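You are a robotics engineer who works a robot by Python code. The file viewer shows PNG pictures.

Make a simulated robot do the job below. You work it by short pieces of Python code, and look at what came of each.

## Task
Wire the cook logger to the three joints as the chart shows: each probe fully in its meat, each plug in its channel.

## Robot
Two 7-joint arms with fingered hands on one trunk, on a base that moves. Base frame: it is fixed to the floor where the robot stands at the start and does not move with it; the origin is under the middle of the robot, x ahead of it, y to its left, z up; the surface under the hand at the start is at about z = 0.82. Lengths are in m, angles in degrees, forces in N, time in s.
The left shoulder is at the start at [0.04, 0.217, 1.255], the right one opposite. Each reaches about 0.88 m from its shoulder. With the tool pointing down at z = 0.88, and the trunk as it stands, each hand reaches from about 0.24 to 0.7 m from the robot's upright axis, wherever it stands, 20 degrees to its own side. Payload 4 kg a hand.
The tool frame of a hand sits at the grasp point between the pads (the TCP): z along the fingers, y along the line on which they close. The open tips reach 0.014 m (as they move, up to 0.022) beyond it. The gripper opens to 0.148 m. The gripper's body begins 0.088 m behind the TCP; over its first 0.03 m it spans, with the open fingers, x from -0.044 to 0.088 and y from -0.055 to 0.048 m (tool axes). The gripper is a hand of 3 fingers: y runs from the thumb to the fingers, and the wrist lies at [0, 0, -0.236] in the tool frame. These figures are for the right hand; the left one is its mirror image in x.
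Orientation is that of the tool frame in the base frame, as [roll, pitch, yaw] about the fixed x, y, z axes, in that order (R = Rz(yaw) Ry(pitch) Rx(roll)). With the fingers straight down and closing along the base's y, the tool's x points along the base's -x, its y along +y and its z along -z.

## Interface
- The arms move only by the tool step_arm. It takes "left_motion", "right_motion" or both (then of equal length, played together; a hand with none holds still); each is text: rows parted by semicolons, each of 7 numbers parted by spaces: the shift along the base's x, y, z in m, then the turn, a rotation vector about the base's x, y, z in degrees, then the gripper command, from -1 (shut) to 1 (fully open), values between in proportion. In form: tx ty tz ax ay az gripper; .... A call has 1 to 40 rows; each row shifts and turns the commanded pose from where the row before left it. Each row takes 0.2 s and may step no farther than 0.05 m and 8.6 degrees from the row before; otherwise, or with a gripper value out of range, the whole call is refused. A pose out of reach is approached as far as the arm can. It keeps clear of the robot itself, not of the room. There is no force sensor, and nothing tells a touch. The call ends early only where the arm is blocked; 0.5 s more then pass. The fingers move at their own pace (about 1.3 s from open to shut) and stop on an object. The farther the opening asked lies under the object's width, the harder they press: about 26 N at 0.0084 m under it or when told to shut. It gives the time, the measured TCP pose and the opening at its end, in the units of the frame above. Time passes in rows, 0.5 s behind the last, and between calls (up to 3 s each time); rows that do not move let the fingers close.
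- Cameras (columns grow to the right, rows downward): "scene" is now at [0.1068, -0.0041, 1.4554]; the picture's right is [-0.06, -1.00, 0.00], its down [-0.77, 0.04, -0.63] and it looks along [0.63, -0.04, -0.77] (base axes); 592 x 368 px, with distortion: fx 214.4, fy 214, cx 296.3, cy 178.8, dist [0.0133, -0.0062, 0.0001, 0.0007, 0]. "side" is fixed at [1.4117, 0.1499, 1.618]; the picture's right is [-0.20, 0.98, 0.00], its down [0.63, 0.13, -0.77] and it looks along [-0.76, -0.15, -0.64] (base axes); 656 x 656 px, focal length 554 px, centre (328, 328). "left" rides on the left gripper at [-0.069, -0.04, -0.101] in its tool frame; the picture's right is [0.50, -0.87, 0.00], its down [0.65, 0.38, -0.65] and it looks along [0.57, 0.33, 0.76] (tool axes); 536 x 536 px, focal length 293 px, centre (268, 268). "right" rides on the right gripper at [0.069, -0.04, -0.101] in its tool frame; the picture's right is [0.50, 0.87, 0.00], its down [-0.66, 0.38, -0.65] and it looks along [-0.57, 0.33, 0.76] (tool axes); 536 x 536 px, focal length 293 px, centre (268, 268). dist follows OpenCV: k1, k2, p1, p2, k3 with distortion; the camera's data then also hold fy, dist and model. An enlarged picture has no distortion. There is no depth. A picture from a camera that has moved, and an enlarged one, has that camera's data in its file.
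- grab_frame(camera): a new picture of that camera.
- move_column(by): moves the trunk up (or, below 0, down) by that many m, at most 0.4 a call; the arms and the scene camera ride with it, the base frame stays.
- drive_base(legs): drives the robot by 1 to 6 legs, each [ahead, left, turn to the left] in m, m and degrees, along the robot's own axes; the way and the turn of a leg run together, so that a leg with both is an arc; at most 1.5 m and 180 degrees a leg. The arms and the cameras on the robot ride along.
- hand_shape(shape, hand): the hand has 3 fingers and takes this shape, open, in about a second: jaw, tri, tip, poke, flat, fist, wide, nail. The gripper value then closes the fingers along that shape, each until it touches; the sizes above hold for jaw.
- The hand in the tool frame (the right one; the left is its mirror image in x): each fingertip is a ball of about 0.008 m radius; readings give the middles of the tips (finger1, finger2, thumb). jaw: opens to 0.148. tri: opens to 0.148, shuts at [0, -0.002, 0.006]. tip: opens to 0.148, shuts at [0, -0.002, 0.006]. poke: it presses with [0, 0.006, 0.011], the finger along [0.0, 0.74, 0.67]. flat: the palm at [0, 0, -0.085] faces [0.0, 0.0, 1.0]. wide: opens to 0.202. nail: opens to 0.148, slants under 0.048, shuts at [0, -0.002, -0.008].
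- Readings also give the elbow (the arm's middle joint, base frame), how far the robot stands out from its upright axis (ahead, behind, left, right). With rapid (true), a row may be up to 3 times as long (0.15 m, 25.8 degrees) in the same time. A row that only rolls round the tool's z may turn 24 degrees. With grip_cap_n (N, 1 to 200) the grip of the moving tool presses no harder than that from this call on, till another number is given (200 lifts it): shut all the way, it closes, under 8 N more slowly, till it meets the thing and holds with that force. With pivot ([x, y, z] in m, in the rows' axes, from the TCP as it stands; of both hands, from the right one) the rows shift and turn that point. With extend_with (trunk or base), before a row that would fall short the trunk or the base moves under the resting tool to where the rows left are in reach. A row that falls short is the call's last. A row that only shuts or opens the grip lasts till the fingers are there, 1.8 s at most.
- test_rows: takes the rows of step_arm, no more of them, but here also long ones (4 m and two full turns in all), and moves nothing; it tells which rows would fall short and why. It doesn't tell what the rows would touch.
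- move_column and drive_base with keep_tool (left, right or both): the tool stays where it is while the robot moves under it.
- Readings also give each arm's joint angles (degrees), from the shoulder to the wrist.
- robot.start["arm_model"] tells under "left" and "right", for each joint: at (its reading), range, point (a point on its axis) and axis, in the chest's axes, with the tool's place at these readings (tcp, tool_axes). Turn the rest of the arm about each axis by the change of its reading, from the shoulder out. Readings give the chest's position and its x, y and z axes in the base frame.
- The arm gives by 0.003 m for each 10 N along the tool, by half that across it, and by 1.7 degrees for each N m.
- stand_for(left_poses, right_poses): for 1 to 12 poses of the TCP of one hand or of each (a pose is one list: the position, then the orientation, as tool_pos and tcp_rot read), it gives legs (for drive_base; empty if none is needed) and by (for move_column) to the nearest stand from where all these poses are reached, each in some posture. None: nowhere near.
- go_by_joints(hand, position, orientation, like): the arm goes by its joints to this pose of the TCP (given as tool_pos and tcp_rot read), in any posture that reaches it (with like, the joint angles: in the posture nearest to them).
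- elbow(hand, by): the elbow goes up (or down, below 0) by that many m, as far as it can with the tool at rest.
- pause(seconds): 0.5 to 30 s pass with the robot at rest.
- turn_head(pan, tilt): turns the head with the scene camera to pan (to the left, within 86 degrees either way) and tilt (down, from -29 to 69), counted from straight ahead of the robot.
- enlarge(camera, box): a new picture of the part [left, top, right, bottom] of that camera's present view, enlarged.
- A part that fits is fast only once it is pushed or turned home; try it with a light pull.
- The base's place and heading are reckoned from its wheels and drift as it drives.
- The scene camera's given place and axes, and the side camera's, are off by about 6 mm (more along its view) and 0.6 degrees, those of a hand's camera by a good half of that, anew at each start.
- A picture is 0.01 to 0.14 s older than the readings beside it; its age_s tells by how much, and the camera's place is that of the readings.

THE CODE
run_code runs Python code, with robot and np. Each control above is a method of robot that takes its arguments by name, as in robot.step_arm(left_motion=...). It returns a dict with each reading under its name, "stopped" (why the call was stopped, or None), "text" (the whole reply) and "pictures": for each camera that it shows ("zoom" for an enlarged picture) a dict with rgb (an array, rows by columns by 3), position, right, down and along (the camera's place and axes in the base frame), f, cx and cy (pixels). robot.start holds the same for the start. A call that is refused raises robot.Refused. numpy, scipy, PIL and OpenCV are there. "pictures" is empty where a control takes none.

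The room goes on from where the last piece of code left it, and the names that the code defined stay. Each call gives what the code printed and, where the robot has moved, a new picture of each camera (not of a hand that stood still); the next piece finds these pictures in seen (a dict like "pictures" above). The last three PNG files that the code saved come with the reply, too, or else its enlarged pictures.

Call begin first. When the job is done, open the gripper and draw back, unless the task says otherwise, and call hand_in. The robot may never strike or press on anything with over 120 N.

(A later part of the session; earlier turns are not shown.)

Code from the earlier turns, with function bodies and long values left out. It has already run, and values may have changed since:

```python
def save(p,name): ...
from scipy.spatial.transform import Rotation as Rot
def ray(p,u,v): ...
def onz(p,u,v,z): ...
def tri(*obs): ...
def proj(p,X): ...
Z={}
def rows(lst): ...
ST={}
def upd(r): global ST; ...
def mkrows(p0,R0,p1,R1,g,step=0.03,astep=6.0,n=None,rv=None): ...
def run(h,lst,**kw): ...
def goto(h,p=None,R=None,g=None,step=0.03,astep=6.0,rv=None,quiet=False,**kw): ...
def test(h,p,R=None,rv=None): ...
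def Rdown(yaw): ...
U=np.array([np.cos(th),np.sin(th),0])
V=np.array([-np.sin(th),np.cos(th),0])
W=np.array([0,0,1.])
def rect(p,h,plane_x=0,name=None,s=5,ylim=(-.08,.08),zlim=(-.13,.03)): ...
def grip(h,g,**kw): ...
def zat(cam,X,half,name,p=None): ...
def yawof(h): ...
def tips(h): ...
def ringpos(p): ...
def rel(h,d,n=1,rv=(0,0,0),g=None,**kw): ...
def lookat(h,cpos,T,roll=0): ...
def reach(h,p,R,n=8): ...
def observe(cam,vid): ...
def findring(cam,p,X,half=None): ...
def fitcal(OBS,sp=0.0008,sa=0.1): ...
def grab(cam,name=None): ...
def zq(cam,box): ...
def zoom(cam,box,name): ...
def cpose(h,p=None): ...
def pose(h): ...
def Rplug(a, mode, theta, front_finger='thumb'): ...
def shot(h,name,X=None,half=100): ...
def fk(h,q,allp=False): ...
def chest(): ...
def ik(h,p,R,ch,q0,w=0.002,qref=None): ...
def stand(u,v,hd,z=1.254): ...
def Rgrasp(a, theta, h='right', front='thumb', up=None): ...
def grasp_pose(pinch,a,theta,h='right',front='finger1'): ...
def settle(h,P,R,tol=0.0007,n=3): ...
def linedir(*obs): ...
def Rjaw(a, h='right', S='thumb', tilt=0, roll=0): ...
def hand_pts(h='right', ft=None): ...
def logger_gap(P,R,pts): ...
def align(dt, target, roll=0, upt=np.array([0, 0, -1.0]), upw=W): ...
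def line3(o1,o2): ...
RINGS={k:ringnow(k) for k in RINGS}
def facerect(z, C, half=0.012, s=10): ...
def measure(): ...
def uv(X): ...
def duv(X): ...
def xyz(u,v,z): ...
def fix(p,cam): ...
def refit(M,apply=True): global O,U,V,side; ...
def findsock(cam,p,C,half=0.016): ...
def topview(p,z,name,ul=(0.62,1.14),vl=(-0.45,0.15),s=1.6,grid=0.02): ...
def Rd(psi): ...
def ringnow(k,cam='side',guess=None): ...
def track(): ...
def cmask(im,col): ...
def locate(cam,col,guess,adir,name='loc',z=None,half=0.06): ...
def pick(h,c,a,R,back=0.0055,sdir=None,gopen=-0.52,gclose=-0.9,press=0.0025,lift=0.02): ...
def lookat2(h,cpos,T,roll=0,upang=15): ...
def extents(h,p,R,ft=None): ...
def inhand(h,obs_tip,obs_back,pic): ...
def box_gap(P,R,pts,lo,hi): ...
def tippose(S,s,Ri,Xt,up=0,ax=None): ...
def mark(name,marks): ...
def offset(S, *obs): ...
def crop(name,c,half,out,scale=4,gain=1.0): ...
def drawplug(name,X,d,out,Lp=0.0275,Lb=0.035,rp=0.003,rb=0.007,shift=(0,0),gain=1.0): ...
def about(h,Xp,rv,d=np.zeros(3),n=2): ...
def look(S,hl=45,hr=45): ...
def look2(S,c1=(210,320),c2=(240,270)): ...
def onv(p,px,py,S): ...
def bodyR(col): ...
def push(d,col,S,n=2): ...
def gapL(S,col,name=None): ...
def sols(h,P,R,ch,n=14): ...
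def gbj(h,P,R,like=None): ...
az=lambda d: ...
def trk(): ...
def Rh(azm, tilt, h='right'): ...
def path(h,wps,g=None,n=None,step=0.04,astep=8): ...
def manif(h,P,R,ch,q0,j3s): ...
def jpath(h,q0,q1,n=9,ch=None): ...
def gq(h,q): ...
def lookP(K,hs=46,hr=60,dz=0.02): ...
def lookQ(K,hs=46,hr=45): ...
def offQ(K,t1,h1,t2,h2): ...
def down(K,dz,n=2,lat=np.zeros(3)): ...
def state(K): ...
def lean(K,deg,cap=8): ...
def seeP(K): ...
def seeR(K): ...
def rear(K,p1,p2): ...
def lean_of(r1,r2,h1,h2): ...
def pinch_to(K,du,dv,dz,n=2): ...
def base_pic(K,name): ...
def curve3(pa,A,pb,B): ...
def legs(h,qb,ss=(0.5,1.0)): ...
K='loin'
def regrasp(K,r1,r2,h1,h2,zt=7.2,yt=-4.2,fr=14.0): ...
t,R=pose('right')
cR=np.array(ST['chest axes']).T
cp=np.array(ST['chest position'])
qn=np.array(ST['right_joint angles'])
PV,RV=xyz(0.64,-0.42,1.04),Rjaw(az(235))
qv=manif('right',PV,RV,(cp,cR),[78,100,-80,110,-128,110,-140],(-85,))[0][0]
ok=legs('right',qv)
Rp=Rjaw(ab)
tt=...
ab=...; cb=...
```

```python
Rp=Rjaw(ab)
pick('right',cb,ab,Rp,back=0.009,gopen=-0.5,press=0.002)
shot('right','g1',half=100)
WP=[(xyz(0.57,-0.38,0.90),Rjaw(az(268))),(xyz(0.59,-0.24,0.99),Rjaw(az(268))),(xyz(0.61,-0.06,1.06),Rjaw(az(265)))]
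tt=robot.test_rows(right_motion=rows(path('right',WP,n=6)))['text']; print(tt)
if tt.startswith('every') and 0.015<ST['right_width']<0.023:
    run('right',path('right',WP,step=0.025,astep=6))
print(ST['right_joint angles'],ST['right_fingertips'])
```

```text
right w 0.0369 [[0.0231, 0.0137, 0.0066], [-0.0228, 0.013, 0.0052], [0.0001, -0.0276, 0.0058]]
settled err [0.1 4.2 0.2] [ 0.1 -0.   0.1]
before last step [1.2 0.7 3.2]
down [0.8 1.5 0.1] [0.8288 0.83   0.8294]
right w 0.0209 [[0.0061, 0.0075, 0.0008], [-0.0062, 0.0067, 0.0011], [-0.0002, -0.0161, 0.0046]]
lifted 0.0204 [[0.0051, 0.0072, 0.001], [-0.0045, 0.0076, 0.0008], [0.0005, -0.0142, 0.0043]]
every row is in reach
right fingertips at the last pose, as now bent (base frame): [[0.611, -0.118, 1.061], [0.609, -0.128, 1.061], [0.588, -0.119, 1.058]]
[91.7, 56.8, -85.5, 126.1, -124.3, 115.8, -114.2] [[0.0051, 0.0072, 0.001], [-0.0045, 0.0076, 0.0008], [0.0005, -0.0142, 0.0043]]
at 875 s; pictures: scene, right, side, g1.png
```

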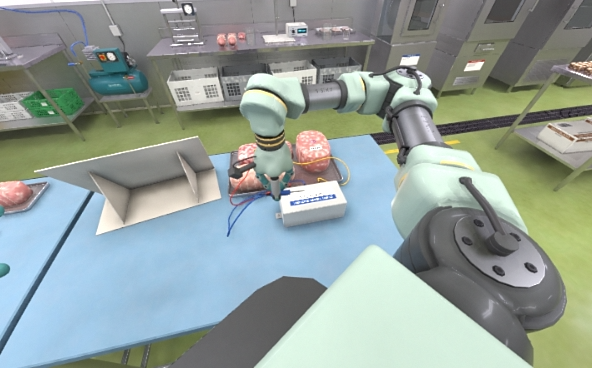

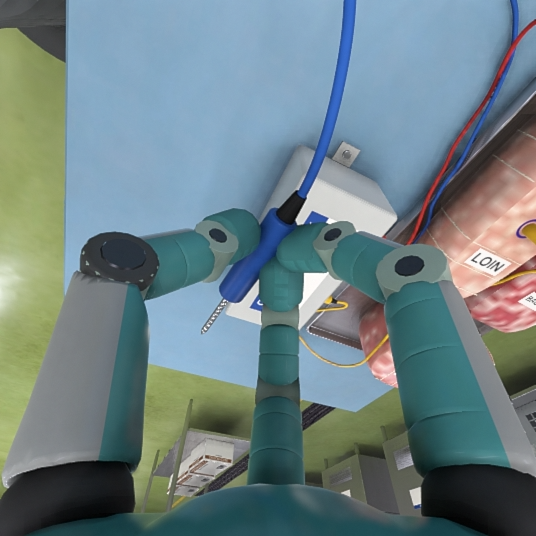

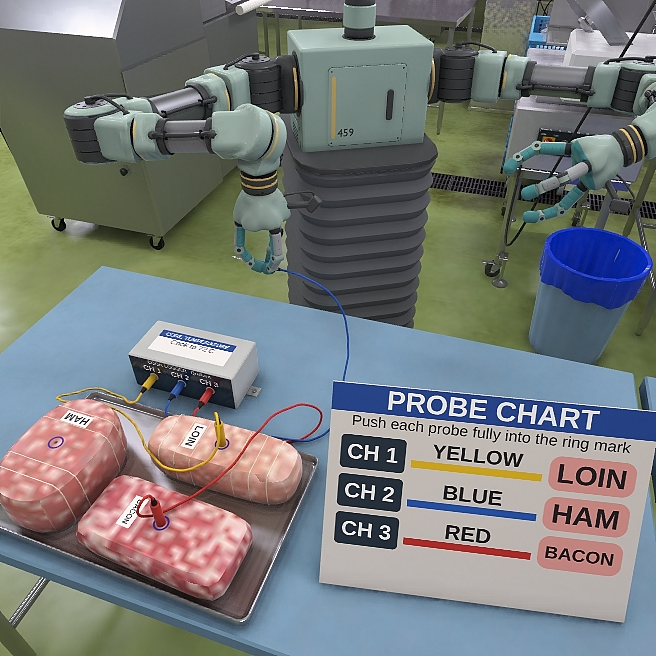

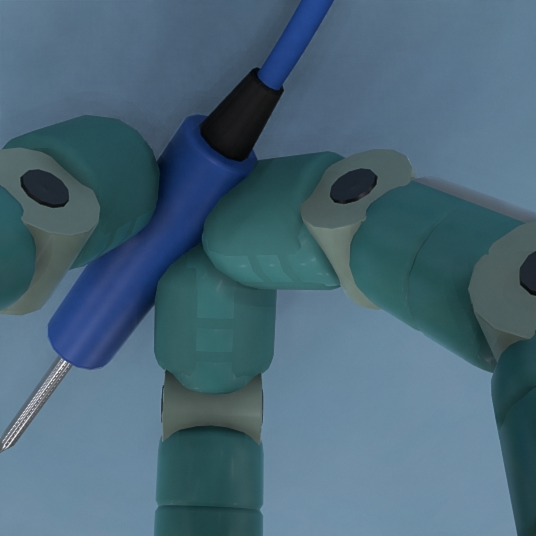

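```python
WP=[(xyz(0.70,-0.09,1.08),Rjaw(az(255))),(xyz(0.745,-0.19,1.08),Rjaw(az(240)))]
tt=robot.test_rows(right_motion=rows(path('right',WP,n=6)))['text']; print(tt)
if tt.startswith('every'):
    run('right',path('right',WP,step=0.02,astep=6))
print(ST['right_joint angles'],ST['right_fingertips'])
zat('side',xyz(0.80,-0.05,0.9),110,'s1')
cR=np.array(ST['chest axes']).T; cp=np.array(ST['chest position']); qn=np.array(ST['right_joint angles'])
PB,RB=xyz(0.90,-0.22,1.09),Rh(28,2)
qb=manif('right',PB,RB,(cp,cR),[70,80,-100,100,-60,-35,-100],(-98,))[0][0]; print(np.round(qb))
jpath('right',qn,qb,n=7)
```

```text
every row is in reach
right fingertips at the last pose, as now bent (base frame): [[0.732, -0.265, 1.079], [0.726, -0.273, 1.079], [0.711, -0.257, 1.076]]
[97.4, 70.6, -90.3, 101.0, -126.2, 118.1, -129.8] [[0.0051, 0.0072, 0.001], [-0.0048, 0.008, 0.0013], [0.0005, -0.0142, 0.0043]]
[  67.   85.  -98.  100.  -51.  -39. -112.]
[ 0.74 -0.19  1.08] z [ 0.  0. -1.] needle [-0.5  -0.87 -0.  ] elbow [ 0.58 -0.42  1.29]
[ 0.76 -0.16  1.05] z [ 0.08  0.22 -0.97] needle [-0.39 -0.89 -0.24] elbow [ 0.57 -0.43  1.27]
[ 0.78 -0.12  1.03] z [ 0.18  0.46 -0.87] needle [-0.33 -0.8  -0.5 ] elbow [ 0.56 -0.44  1.26]
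[ 0.81 -0.1   1.03] z [ 0.31  0.65 -0.69] needle [-0.3  -0.62 -0.72] elbow [ 0.55 -0.45  1.25]
[ 0.84 -0.1   1.05] z [ 0.49  0.73 -0.47] needle [-0.27 -0.39 -0.88] elbow [ 0.53 -0.46  1.24]
[ 0.88 -0.15  1.07] z [ 0.7   0.67 -0.24] needle [-0.18 -0.16 -0.97] elbow [ 0.52 -0.48  1.24]
[ 0.9  -0.22  1.09] z [ 0.88  0.47 -0.03] needle [-0.03 -0.02 -1.  ] elbow [ 0.51 -0.49  1.24]
at 878 s; pictures: scene, right, side, s1.png
```

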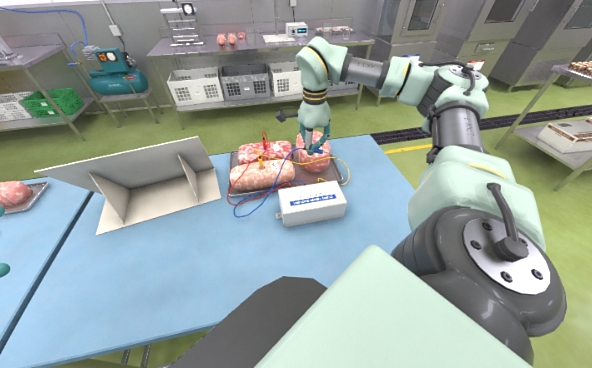

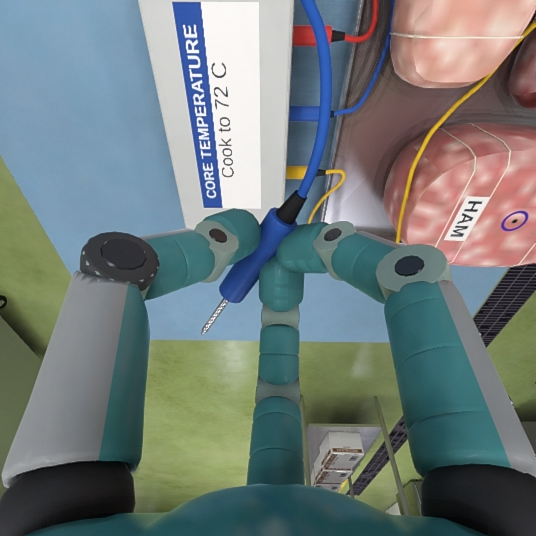

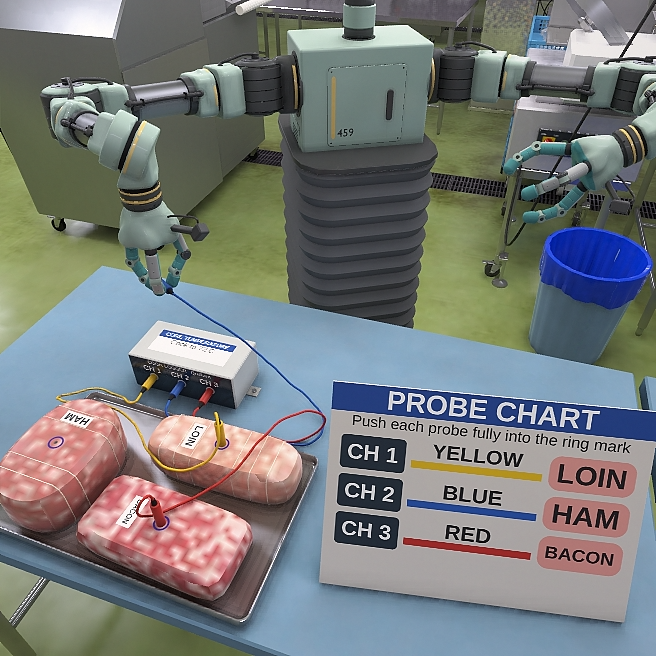

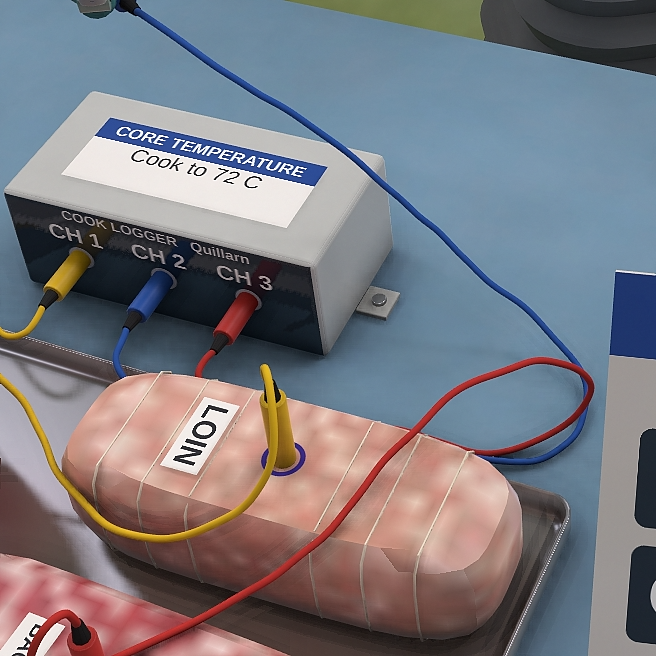

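```python
goto('right',xyz(0.73,-0.26,1.09),Rjaw(az(232)),step=0.015)
cR=np.array(ST['chest axes']).T; cp=np.array(ST['chest position']); qn=np.array(ST['right_joint angles'])
PB,RB=xyz(0.88,-0.27,1.10),Rh(28,2)
qb=manif('right',PB,RB,(cp,cR),[70,80,-100,100,-60,-35,-100],(-98,))[0][0]; print(np.round(qb))
jpath('right',qn,qb,n=7)
ok=legs('right',qb,ss=(0.35,0.6))
print(ST['right_fingertips'])
zat('side',xyz(0.82,-0.10,0.93),130,'s1')
```

```text
right at [ 0.7012 -0.333   1.0916] err mm [-0.8  0.8  1. ] deg [ 0.1 -0.1  0. ] w 0.0201
[  66.   92.  -98.  102.  -62.  -37. -102.]
[ 0.73 -0.26  1.1 ] z [ 0.01  0.   -1.  ] needle [-0.62 -0.79 -0.01] elbow [ 0.54 -0.46  1.28]
[ 0.76 -0.23  1.06] z [ 0.13  0.18 -0.98] needle [-0.52 -0.83 -0.22] elbow [ 0.53 -0.47  1.27]
[ 0.79 -0.2   1.04] z [ 0.26  0.38 -0.89] needle [-0.44 -0.77 -0.46] elbow [ 0.52 -0.48  1.27]
[ 0.81 -0.18  1.03] z [ 0.4   0.56 -0.73] needle [-0.39 -0.62 -0.68] elbow [ 0.51 -0.49  1.26]
[ 0.84 -0.18  1.05] z [ 0.57  0.65 -0.51] needle [-0.32 -0.4  -0.86] elbow [ 0.5  -0.5   1.26]
[ 0.87 -0.21  1.07] z [ 0.74  0.61 -0.27] needle [-0.21 -0.18 -0.96] elbow [ 0.49 -0.51  1.26]
[ 0.88 -0.27  1.1 ] z [ 0.88  0.47 -0.03] needle [-0.03 -0.02 -1.  ] elbow [ 0.48 -0.51  1.26]
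None [82.7, 85.1, -86.4, 103.7, -105.7, 67.7, -121.2] [ 0.79  -0.201  1.035]
None [73.0, 88.0, -87.7, 103.0, -87.6, 27.2, -114.6] [ 0.829 -0.178  1.041]
[[0.0051, 0.0072, 0.001], [-0.0048, 0.0068, 0.0003], [0.0005, -0.0142, 0.0043]]
at 884 s; pictures: scene, right, side, s1.png
```

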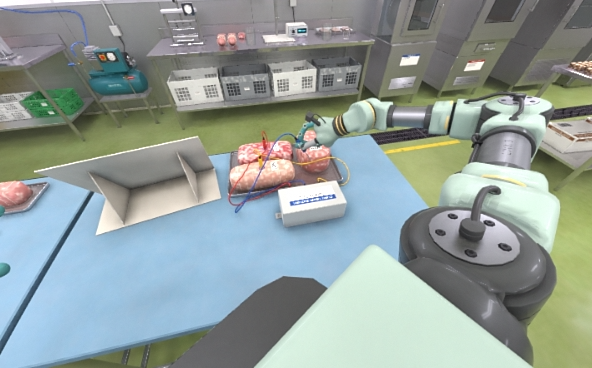

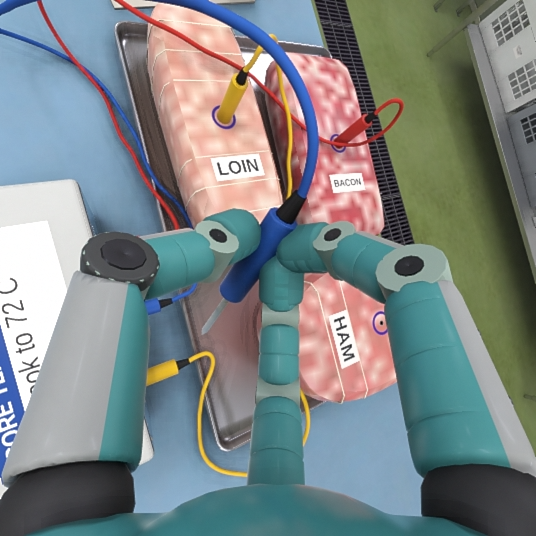

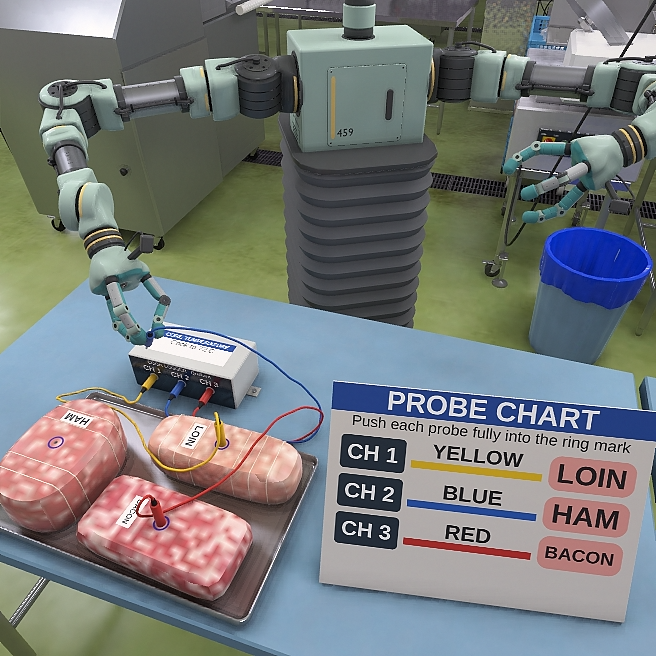

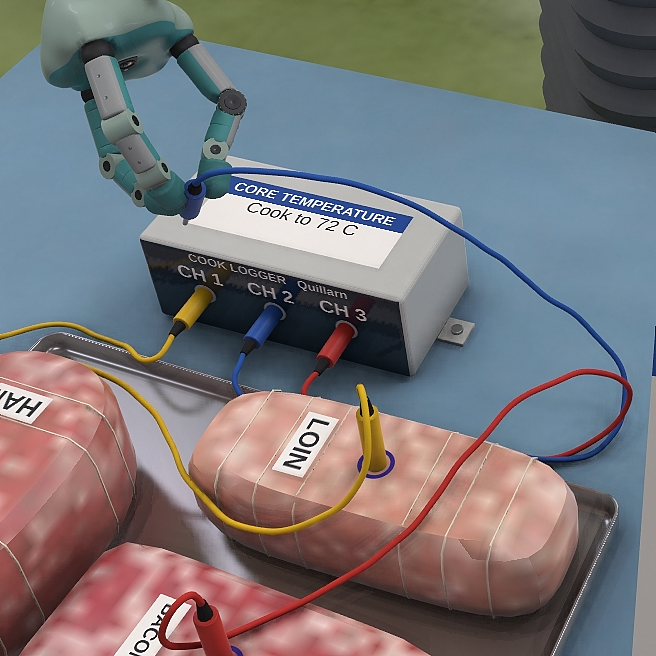

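```python
ok=legs('right',qb,ss=(1.0,))
K='ham'; X=ringnow(K); print(X if X is None else uv(X),uv(RINGS[K]))
XtP=np.array([-0.073,-0.0045,0.008])
Rb=Rh(20,2); Pb=RINGS[K]-Rb@XtP
WP=[(Pb+W*0.07-U*0.03,Rh(22,2))]
tt=robot.test_rows(right_motion=rows(path('right',WP+[(Pb+W*0.035,Rb),(Pb-W*0.015,Rb),(Pb-W*0.015,Rh(20,21)),(Pb-W*0.04,Rh(20,21))],n=5)))['text']; print(tt)
if ok and tt.startswith('every'):
    run('right',path('right',WP,step=0.015,astep=5))
print(ST['right_joint angles'],ST['right_fingertips'])
zat('side',xyz(0.86,-0.13,0.93),150,'s1')
```

```text
None [61.9, 92.7, -94.3, 102.3, -62.1, -37.6, -100.9] [ 0.88  -0.272  1.099]
[ 0.9878 -0.2686  0.9234] [ 0.9877 -0.2686  0.9234]
every row is in reach
right fingertips at the last pose, as now bent (base frame): [[0.958, -0.378, 0.962], [0.954, -0.38, 0.953], [0.953, -0.356, 0.956]]
[61.0, 81.4, -92.7, 86.4, -56.9, -37.5, -102.2] [[0.0051, 0.0072, 0.001], [-0.0051, 0.0085, 0.0014], [0.0005, -0.0142, 0.0043]]
at 889 s; pictures: scene, right, side, s1.png
```

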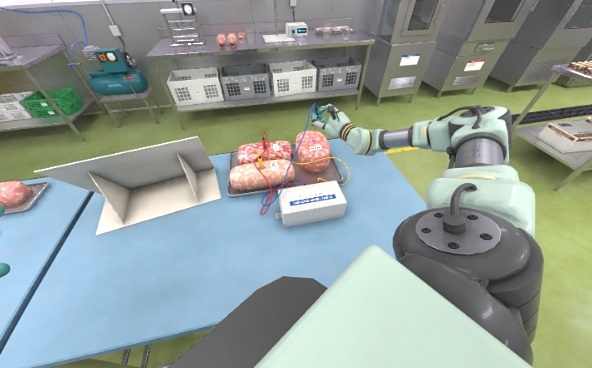

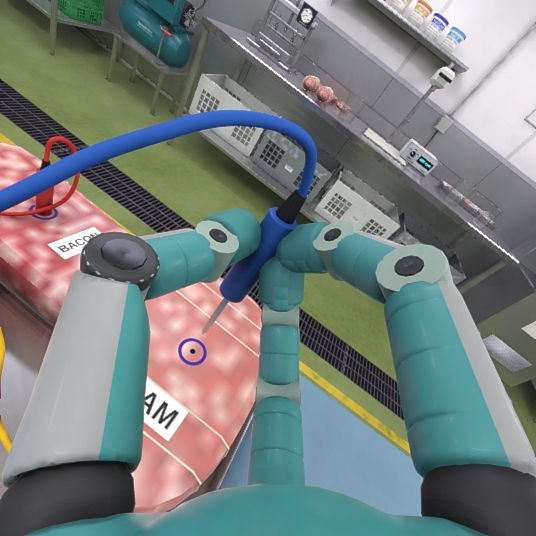

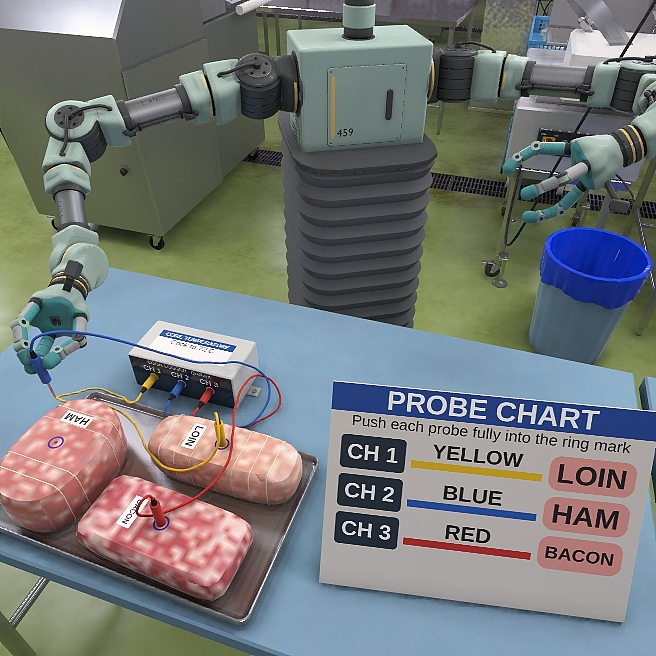

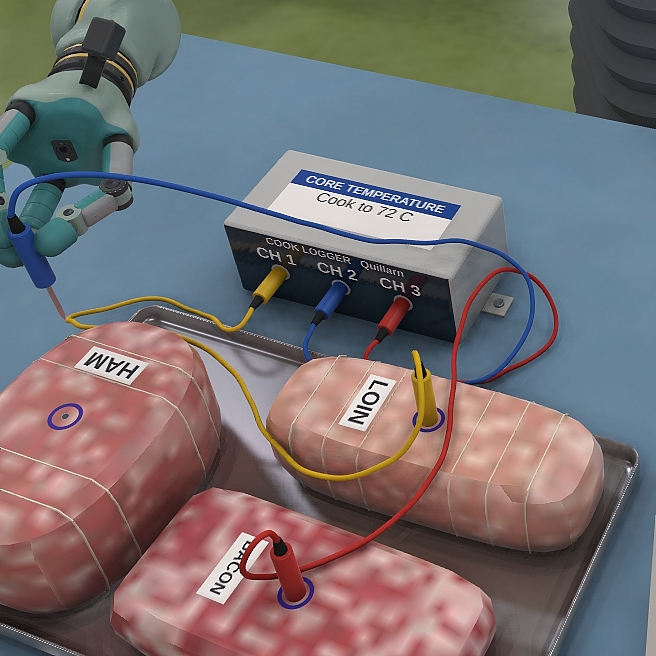

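```python
goto('right',Pb+W*0.035,Rb,step=0.012)
lookP(K,hs=50,hr=80,dz=0.05)
```

```text
right at [ 0.952  -0.3736  1.0325] err mm [-1.5  0.1  0.2] deg [-0.1 -0.3 -0.2] w 0.02
pred tip-ring [-1.1 -0.2 35.2] [[0.0051, 0.0072, 0.001], [-0.0051, 0.0085, 0.0014], [0.0005, -0.0142, 0.0043]]
at 890 s; pictures: scene, right, side, t1.png, t2.png
```

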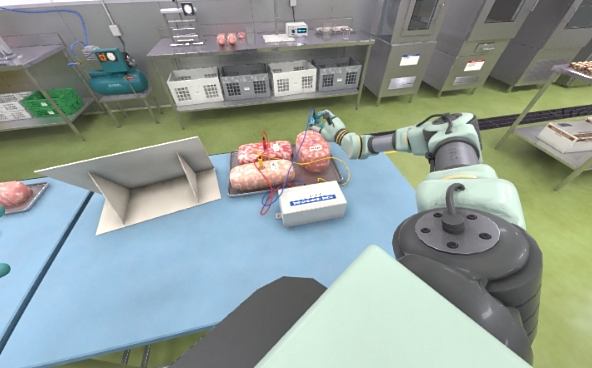

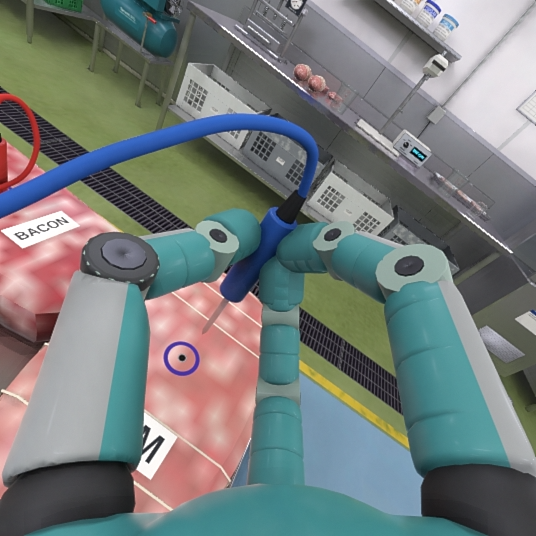

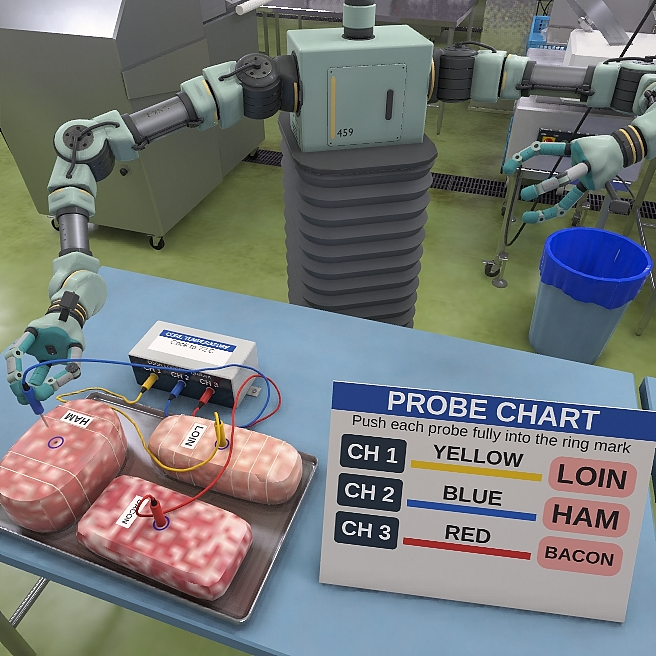

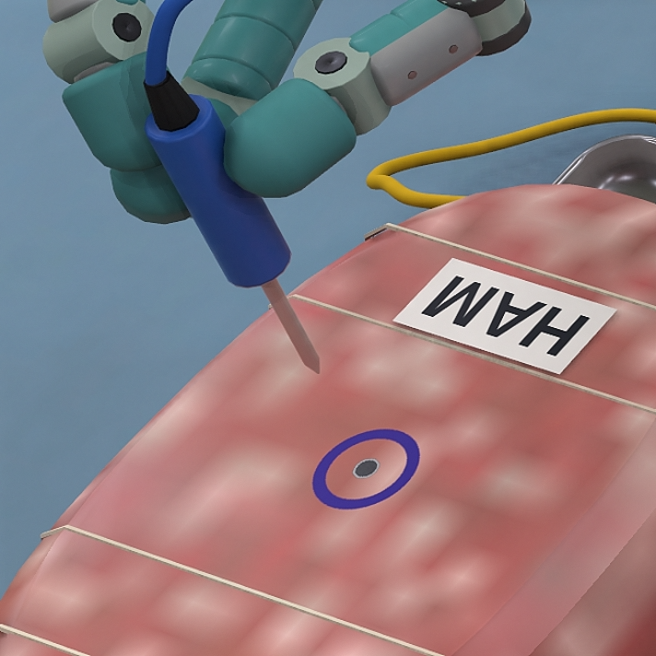

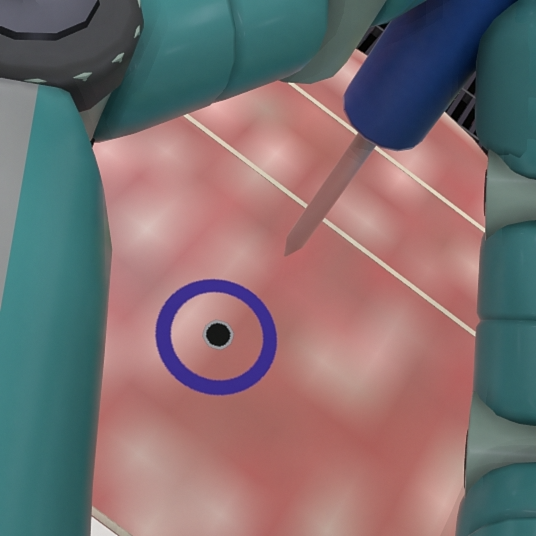

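```python
pr=grab('right'); t,R=cpose('right',pr)
d=offset(RINGS[K],(Z['t1'],(318.5,373),(366,468)),(Z['t2'],(286,255),(218,335)))
Xh,e=tri((Z['t1'],366,468),(Z['t2'],218,335)); print(uv(Xh),e)
dd=linedir((Z['t1'],(180,120),(318.5,373)),(Z['t2'],(366,140),(286,255))); XtP=R.T@(RINGS[K]+d-t); dtP=R.T@dd
print(duv(dd),dtP,XtP)
tgt=-W*np.cos(np.radians(1))-az(20)*np.sin(np.radians(1))
Rb=Rot.align_vectors([tgt],[dd])[0].as_matrix()@R
print('hand tilt',np.degrees(np.arcsin(-Rb[2,2])))
goto('right',RINGS[K]+W*0.003-Rb@XtP,Rb,step=0.01)
lookQ(K)
```

```text
offset mm [-0.5 -1.1 33.7] res [-0.09 -0.01 -0.09  0.  ]
[ 0.9871 -0.2688  0.923 ] [0.0004, 0.0004]
[-0.0515 -0.0237 -0.9984] [-0.9997  0.0014 -0.0257] [-0.0745 -0.0034  0.0083]
hand tilt -0.4707142893246492
right at [ 0.9513 -0.373   0.9996] err mm [ 1.5  0.5 -1.9] deg [-0.1  0.4  0. ] w 0.02
origin c1 257 260 /5; c2 147 147 /3
pred tip-ring [0.9 0.5 1. ] [[0.0051, 0.0072, 0.001], [-0.0051, 0.0085, 0.0014], [0.0005, -0.0142, 0.0043]]
at 891 s; pictures: scene, right, side, c1.png, c2.png
```

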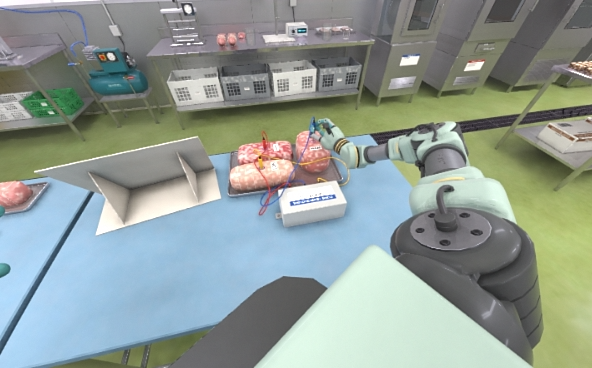

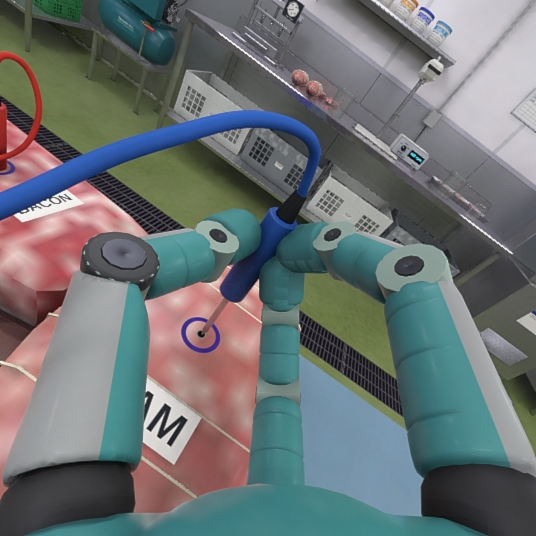

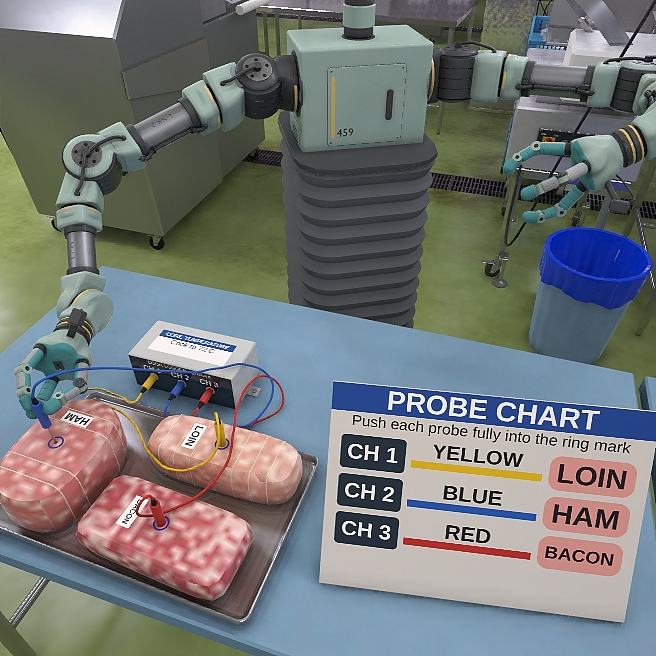

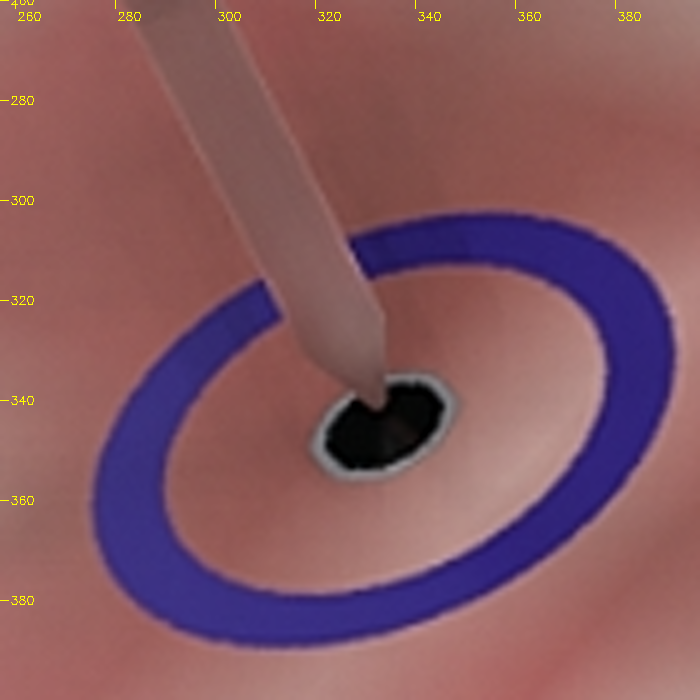

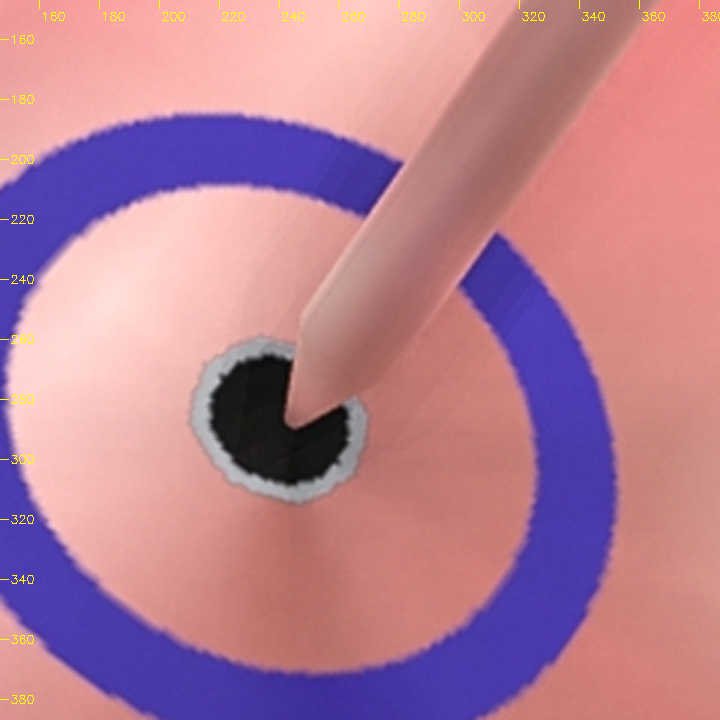

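```python
d=offQ(K,(381,407),(385,426),(291,427),(279,420))
down(K,0.004,lat=-(d-W*d[2])*0.7)
for i in range(4): down(K,0.004)
seeR(K)
```

```text
offset mm [-0.5 -0.4  0.6] res [-0.05 -0.01 -0.06  0.  ]
tip-ring [ 0.4 -0.1 -3.1] pinch [ 0.1 -0.4 71.5] [[0.0051, 0.0072, 0.001], [-0.0051, 0.0085, 0.0014], [0.0005, -0.0142, 0.0043]]
tip-ring [-1.   0.4 -5.2] pinch [-1.4  0.2 69.3] [[0.0051, 0.0072, 0.001], [-0.0051, 0.0085, 0.0014], [0.0005, -0.0142, 0.0043]]
tip-ring [ 1.3 -0.3 -9.5] pinch [ 0.8 -0.4 65. ] [[0.0054, 0.0076, 0.0013], [-0.0051, 0.0085, 0.0014], [0.0005, -0.0142, 0.0043]]
tip-ring [  1.5  -0.3 -13.5] pinch [ 1.1 -0.4 61.1] [[0.0054, 0.0076, 0.0013], [-0.0051, 0.0085, 0.0014], [0.0005, -0.0142, 0.0043]]
tip-ring [  0.3  -0.2 -15.7] pinch [-0.2 -0.3 58.8] [[0.0054, 0.0076, 0.0013], [-0.0051, 0.0085, 0.0014], [0.0005, -0.0142, 0.0043]]
at 895 s; pictures: scene, right, side, t1.png, t2.png
```

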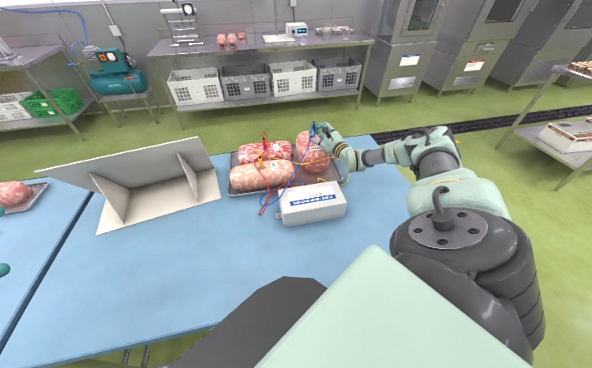

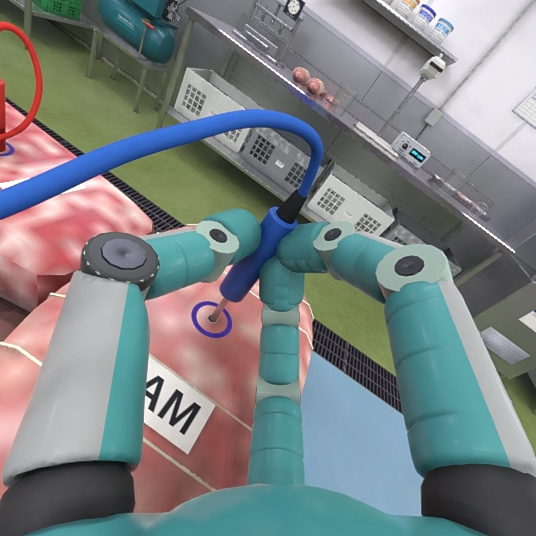

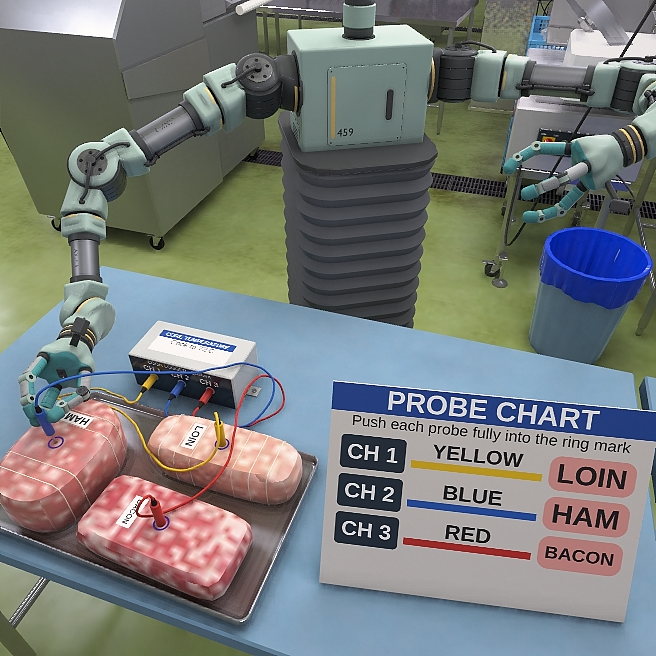

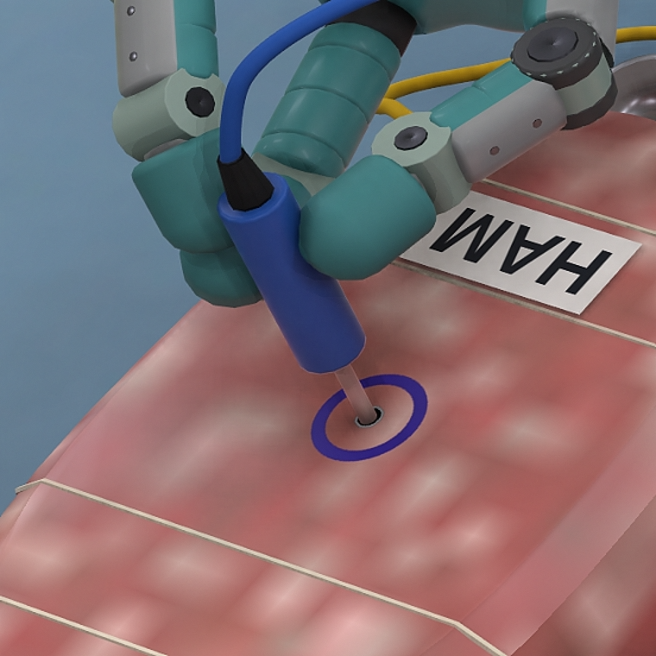

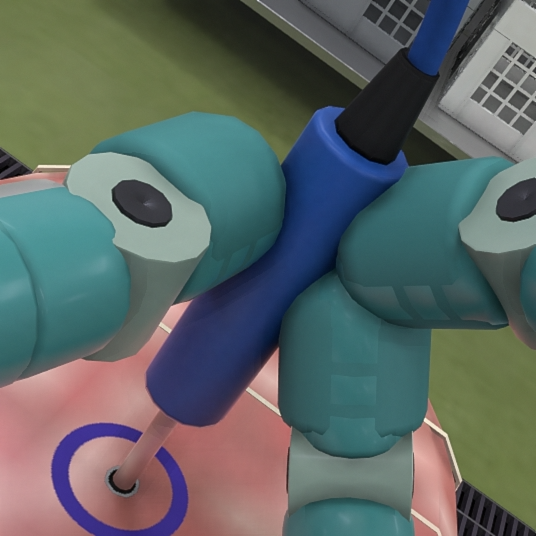

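```python
down(K,0.0035)
rel('right',W*0.003,n=1)
grip('right',-0.9,grip_cap_n=4)
t,R=cpose('right'); pv=t+R@np.array([0,-0.0035,0.008])
about('right',pv,az(110)*10,n=4)
grip('right',-0.62,grip_cap_n=200)
about('right',pv,az(110)*11.5,d=az(20)*0.001,n=4); state(K)
seeR(K)
```

```text
tip-ring [  0.7   0.3 -20.6] pinch [ 0.3  0.2 53.9] [[0.0054, 0.0076, 0.0013], [-0.0051, 0.0085, 0.0014], [0.0005, -0.0142, 0.0043]]
right w 0.0189 [[0.0065, 0.0061, 0.0024], [-0.0064, 0.0072, 0.0014], [0.0, -0.0161, 0.0056]]
right w 0.0269 [[0.0191, 0.0117, 0.0063], [-0.0193, 0.0107, 0.0057], [-0.0004, -0.0223, 0.0066]]
pinch [-0.7 -0.5 57.3] tilt 21.3 [[0.0191, 0.0117, 0.0063], [-0.0193, 0.0107, 0.0057], [-0.0004, -0.0223, 0.0066]]
at 901 s; pictures: scene, right, side, t1.png, t2.png
```

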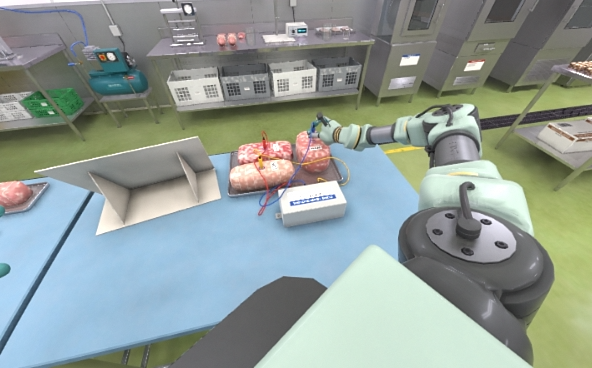

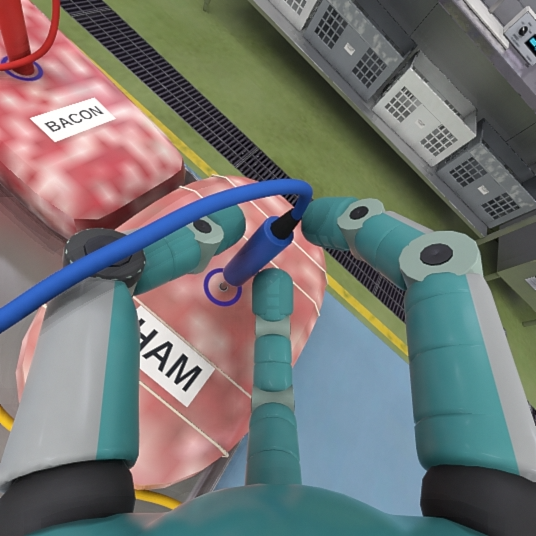

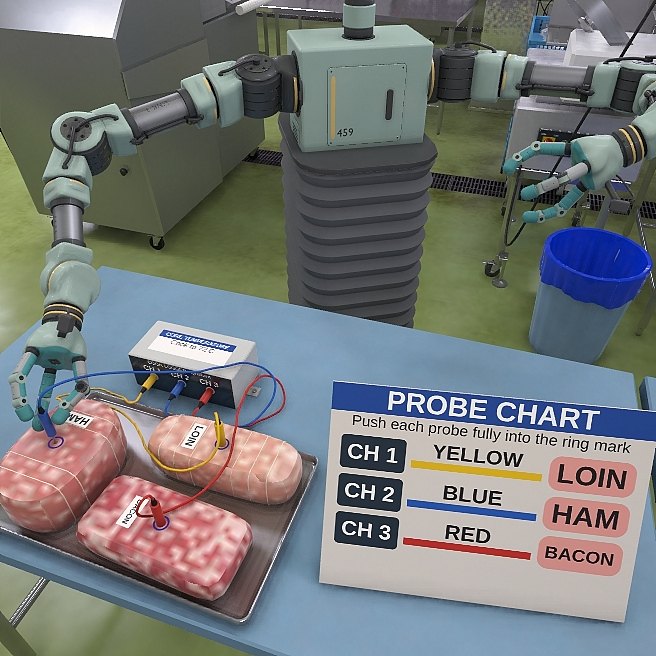

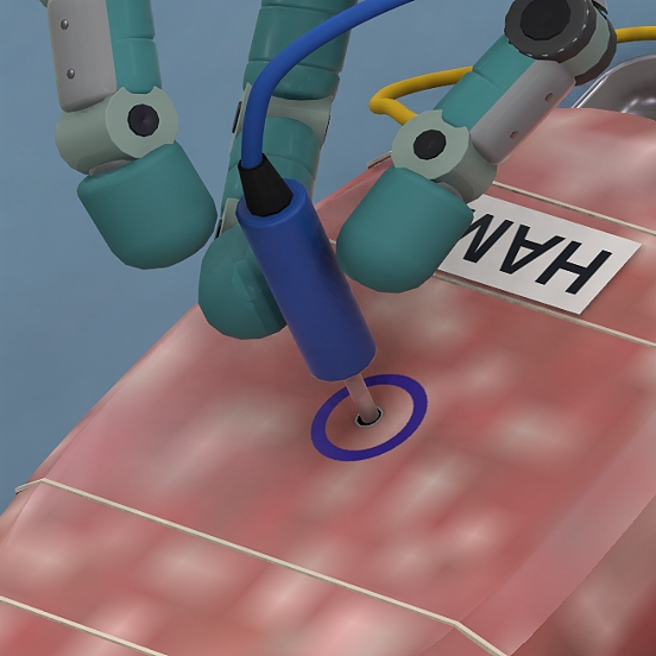

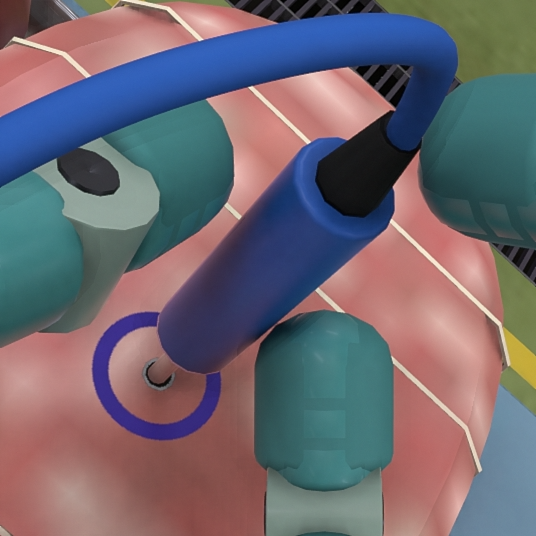

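```python
regrasp(K,(271,204),(345,189),(368.5,416),(159,374),zt=7.5)
grip('right',-0.9,grip_cap_n=6)
grip('right',-0.9,grip_cap_n=200); state(K)
for i in range(4): rel('right',-W*0.004,n=2); state(K)
seeR(K)
```

```text
[0.0002, 0.0002] [0.0003, 0.0003] rear-hole [-0.4  1.2 69.1] hole [ 0.9881 -0.2687  0.9241] axis crosses tool x=0 at [ 0.  -4.5  7.2] from rear 13.0
move [-0.3  0.2 -0.9]
pinch [-1.3 -0.6 54.4] tilt 21.3 [[0.0191, 0.0117, 0.0063], [-0.0193, 0.0107, 0.0057], [-0.0004, -0.0223, 0.0066]]
right w 0.0155 [[0.0125, 0.0093, 0.005], [-0.0127, 0.009, 0.0051], [0.0003, -0.0155, 0.0052]]
right w 0.0151 [[0.0058, 0.0064, 0.0023], [-0.0056, 0.007, 0.0012], [0.0003, -0.0154, 0.0063]]
pinch [ 0.5  0.3 54.8] tilt 21.3 [[0.0058, 0.0064, 0.0023], [-0.0056, 0.007, 0.0012], [0.0003, -0.0154, 0.0063]]
pinch [ 1.2  0.3 54.4] tilt 21.1 [[0.0075, 0.0048, 0.0017], [-0.0049, 0.0065, 0.0013], [0.0003, -0.0154, 0.0063]]
pinch [ 1.3 -0.1 54.1] tilt 20.7 [[0.0075, 0.0048, 0.0017], [-0.0048, 0.0059, 0.0002], [0.0003, -0.0154, 0.0063]]
pinch [ 1.4  0.5 51.3] tilt 20.6 [[0.0081, 0.0037, 0.0034], [-0.0051, 0.005, 0.0022], [0.0003, -0.0154, 0.0063]]
pinch [ 2.3 -1.7 48.6] tilt 20.5 [[0.0081, 0.0037, 0.0034], [-0.0051, 0.005, 0.0022], [0.0001, -0.0166, 0.0054]]
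at 907 s; pictures: scene, right, side, t1.png, t2.png
```

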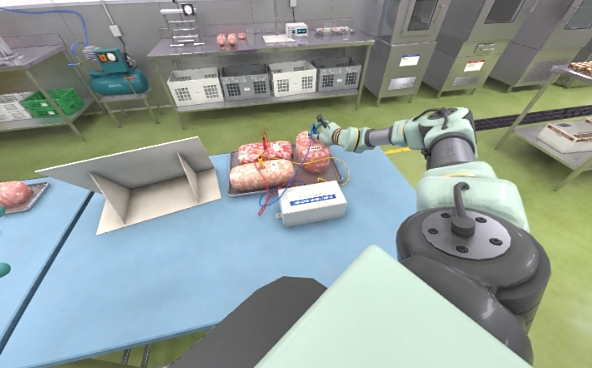

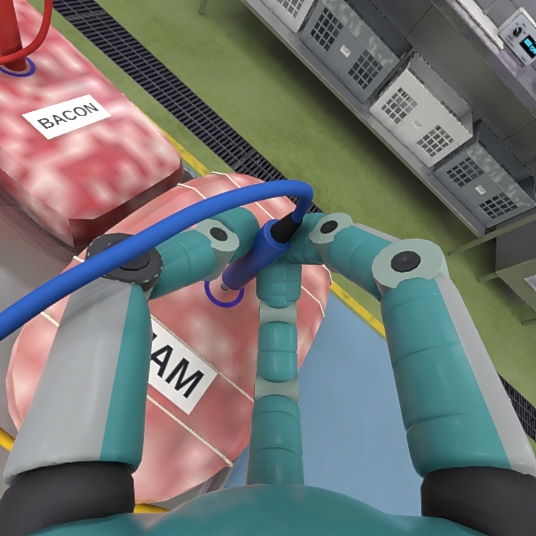

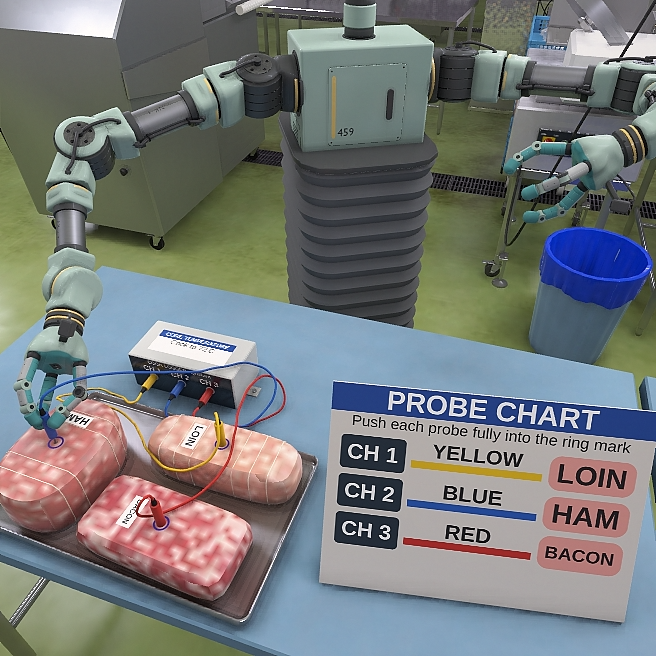

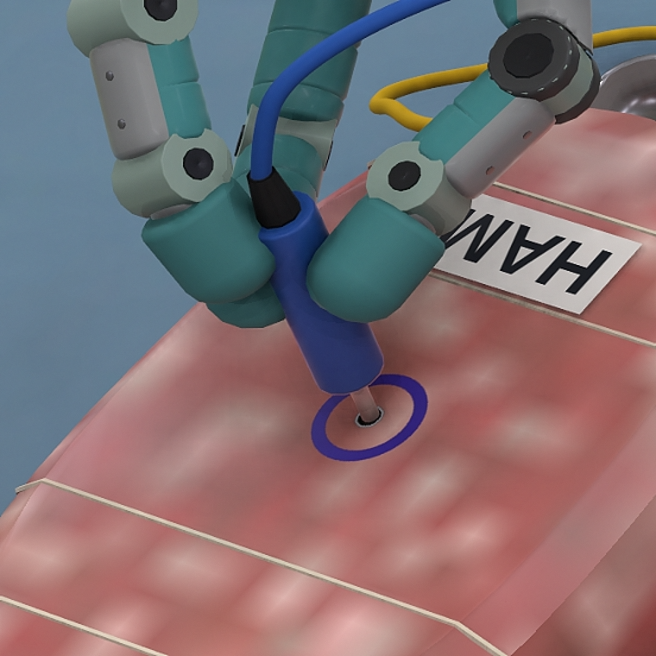

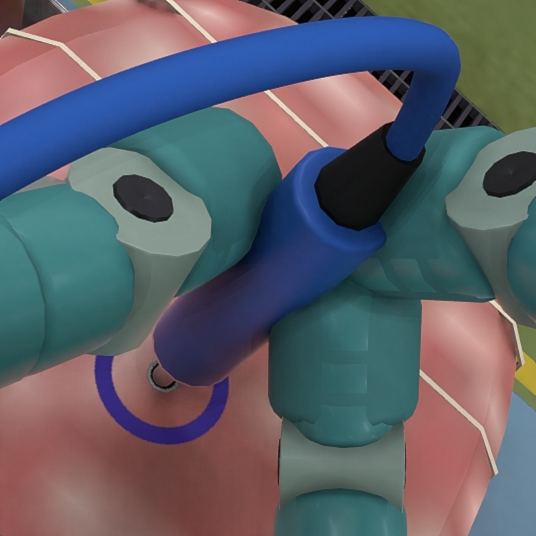

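```python
dr=lean_of((288,218),(338,202),(369.5,416),(163,376))
lat=-(dr-W*dr[2])*0.7
rel('right',lat,n=1); state(K)
for i in range(2): rel('right',-W*0.004,n=2); state(K)
seeR(K)
```

```text
[0.0009, 0.0009] [0.0006, 0.0006] rear-hole [-1.9  1.3 63.4] hole [ 0.9877 -0.2695  0.9233] axis crosses tool x=0 at [-0.  -6.5  2.7] from rear 13.6
pinch [ 3.   1.1 44.9] tilt 21.0 [[0.0081, 0.0037, 0.0034], [-0.0051, 0.005, 0.0022], [0.0001, -0.0166, 0.0054]]
pinch [ 2.8  0.  38.8] tilt 21.0 [[0.0081, 0.0037, 0.0034], [-0.0051, 0.005, 0.0022], [0.0001, -0.0166, 0.0054]]
pinch [ 1.1 -1.1 37.3] tilt 20.9 [[0.0081, 0.0037, 0.0034], [-0.0051, 0.005, 0.0022], [0.0001, -0.0166, 0.0054]]
at 910 s; pictures: scene, right, side, t1.png, t2.png
```

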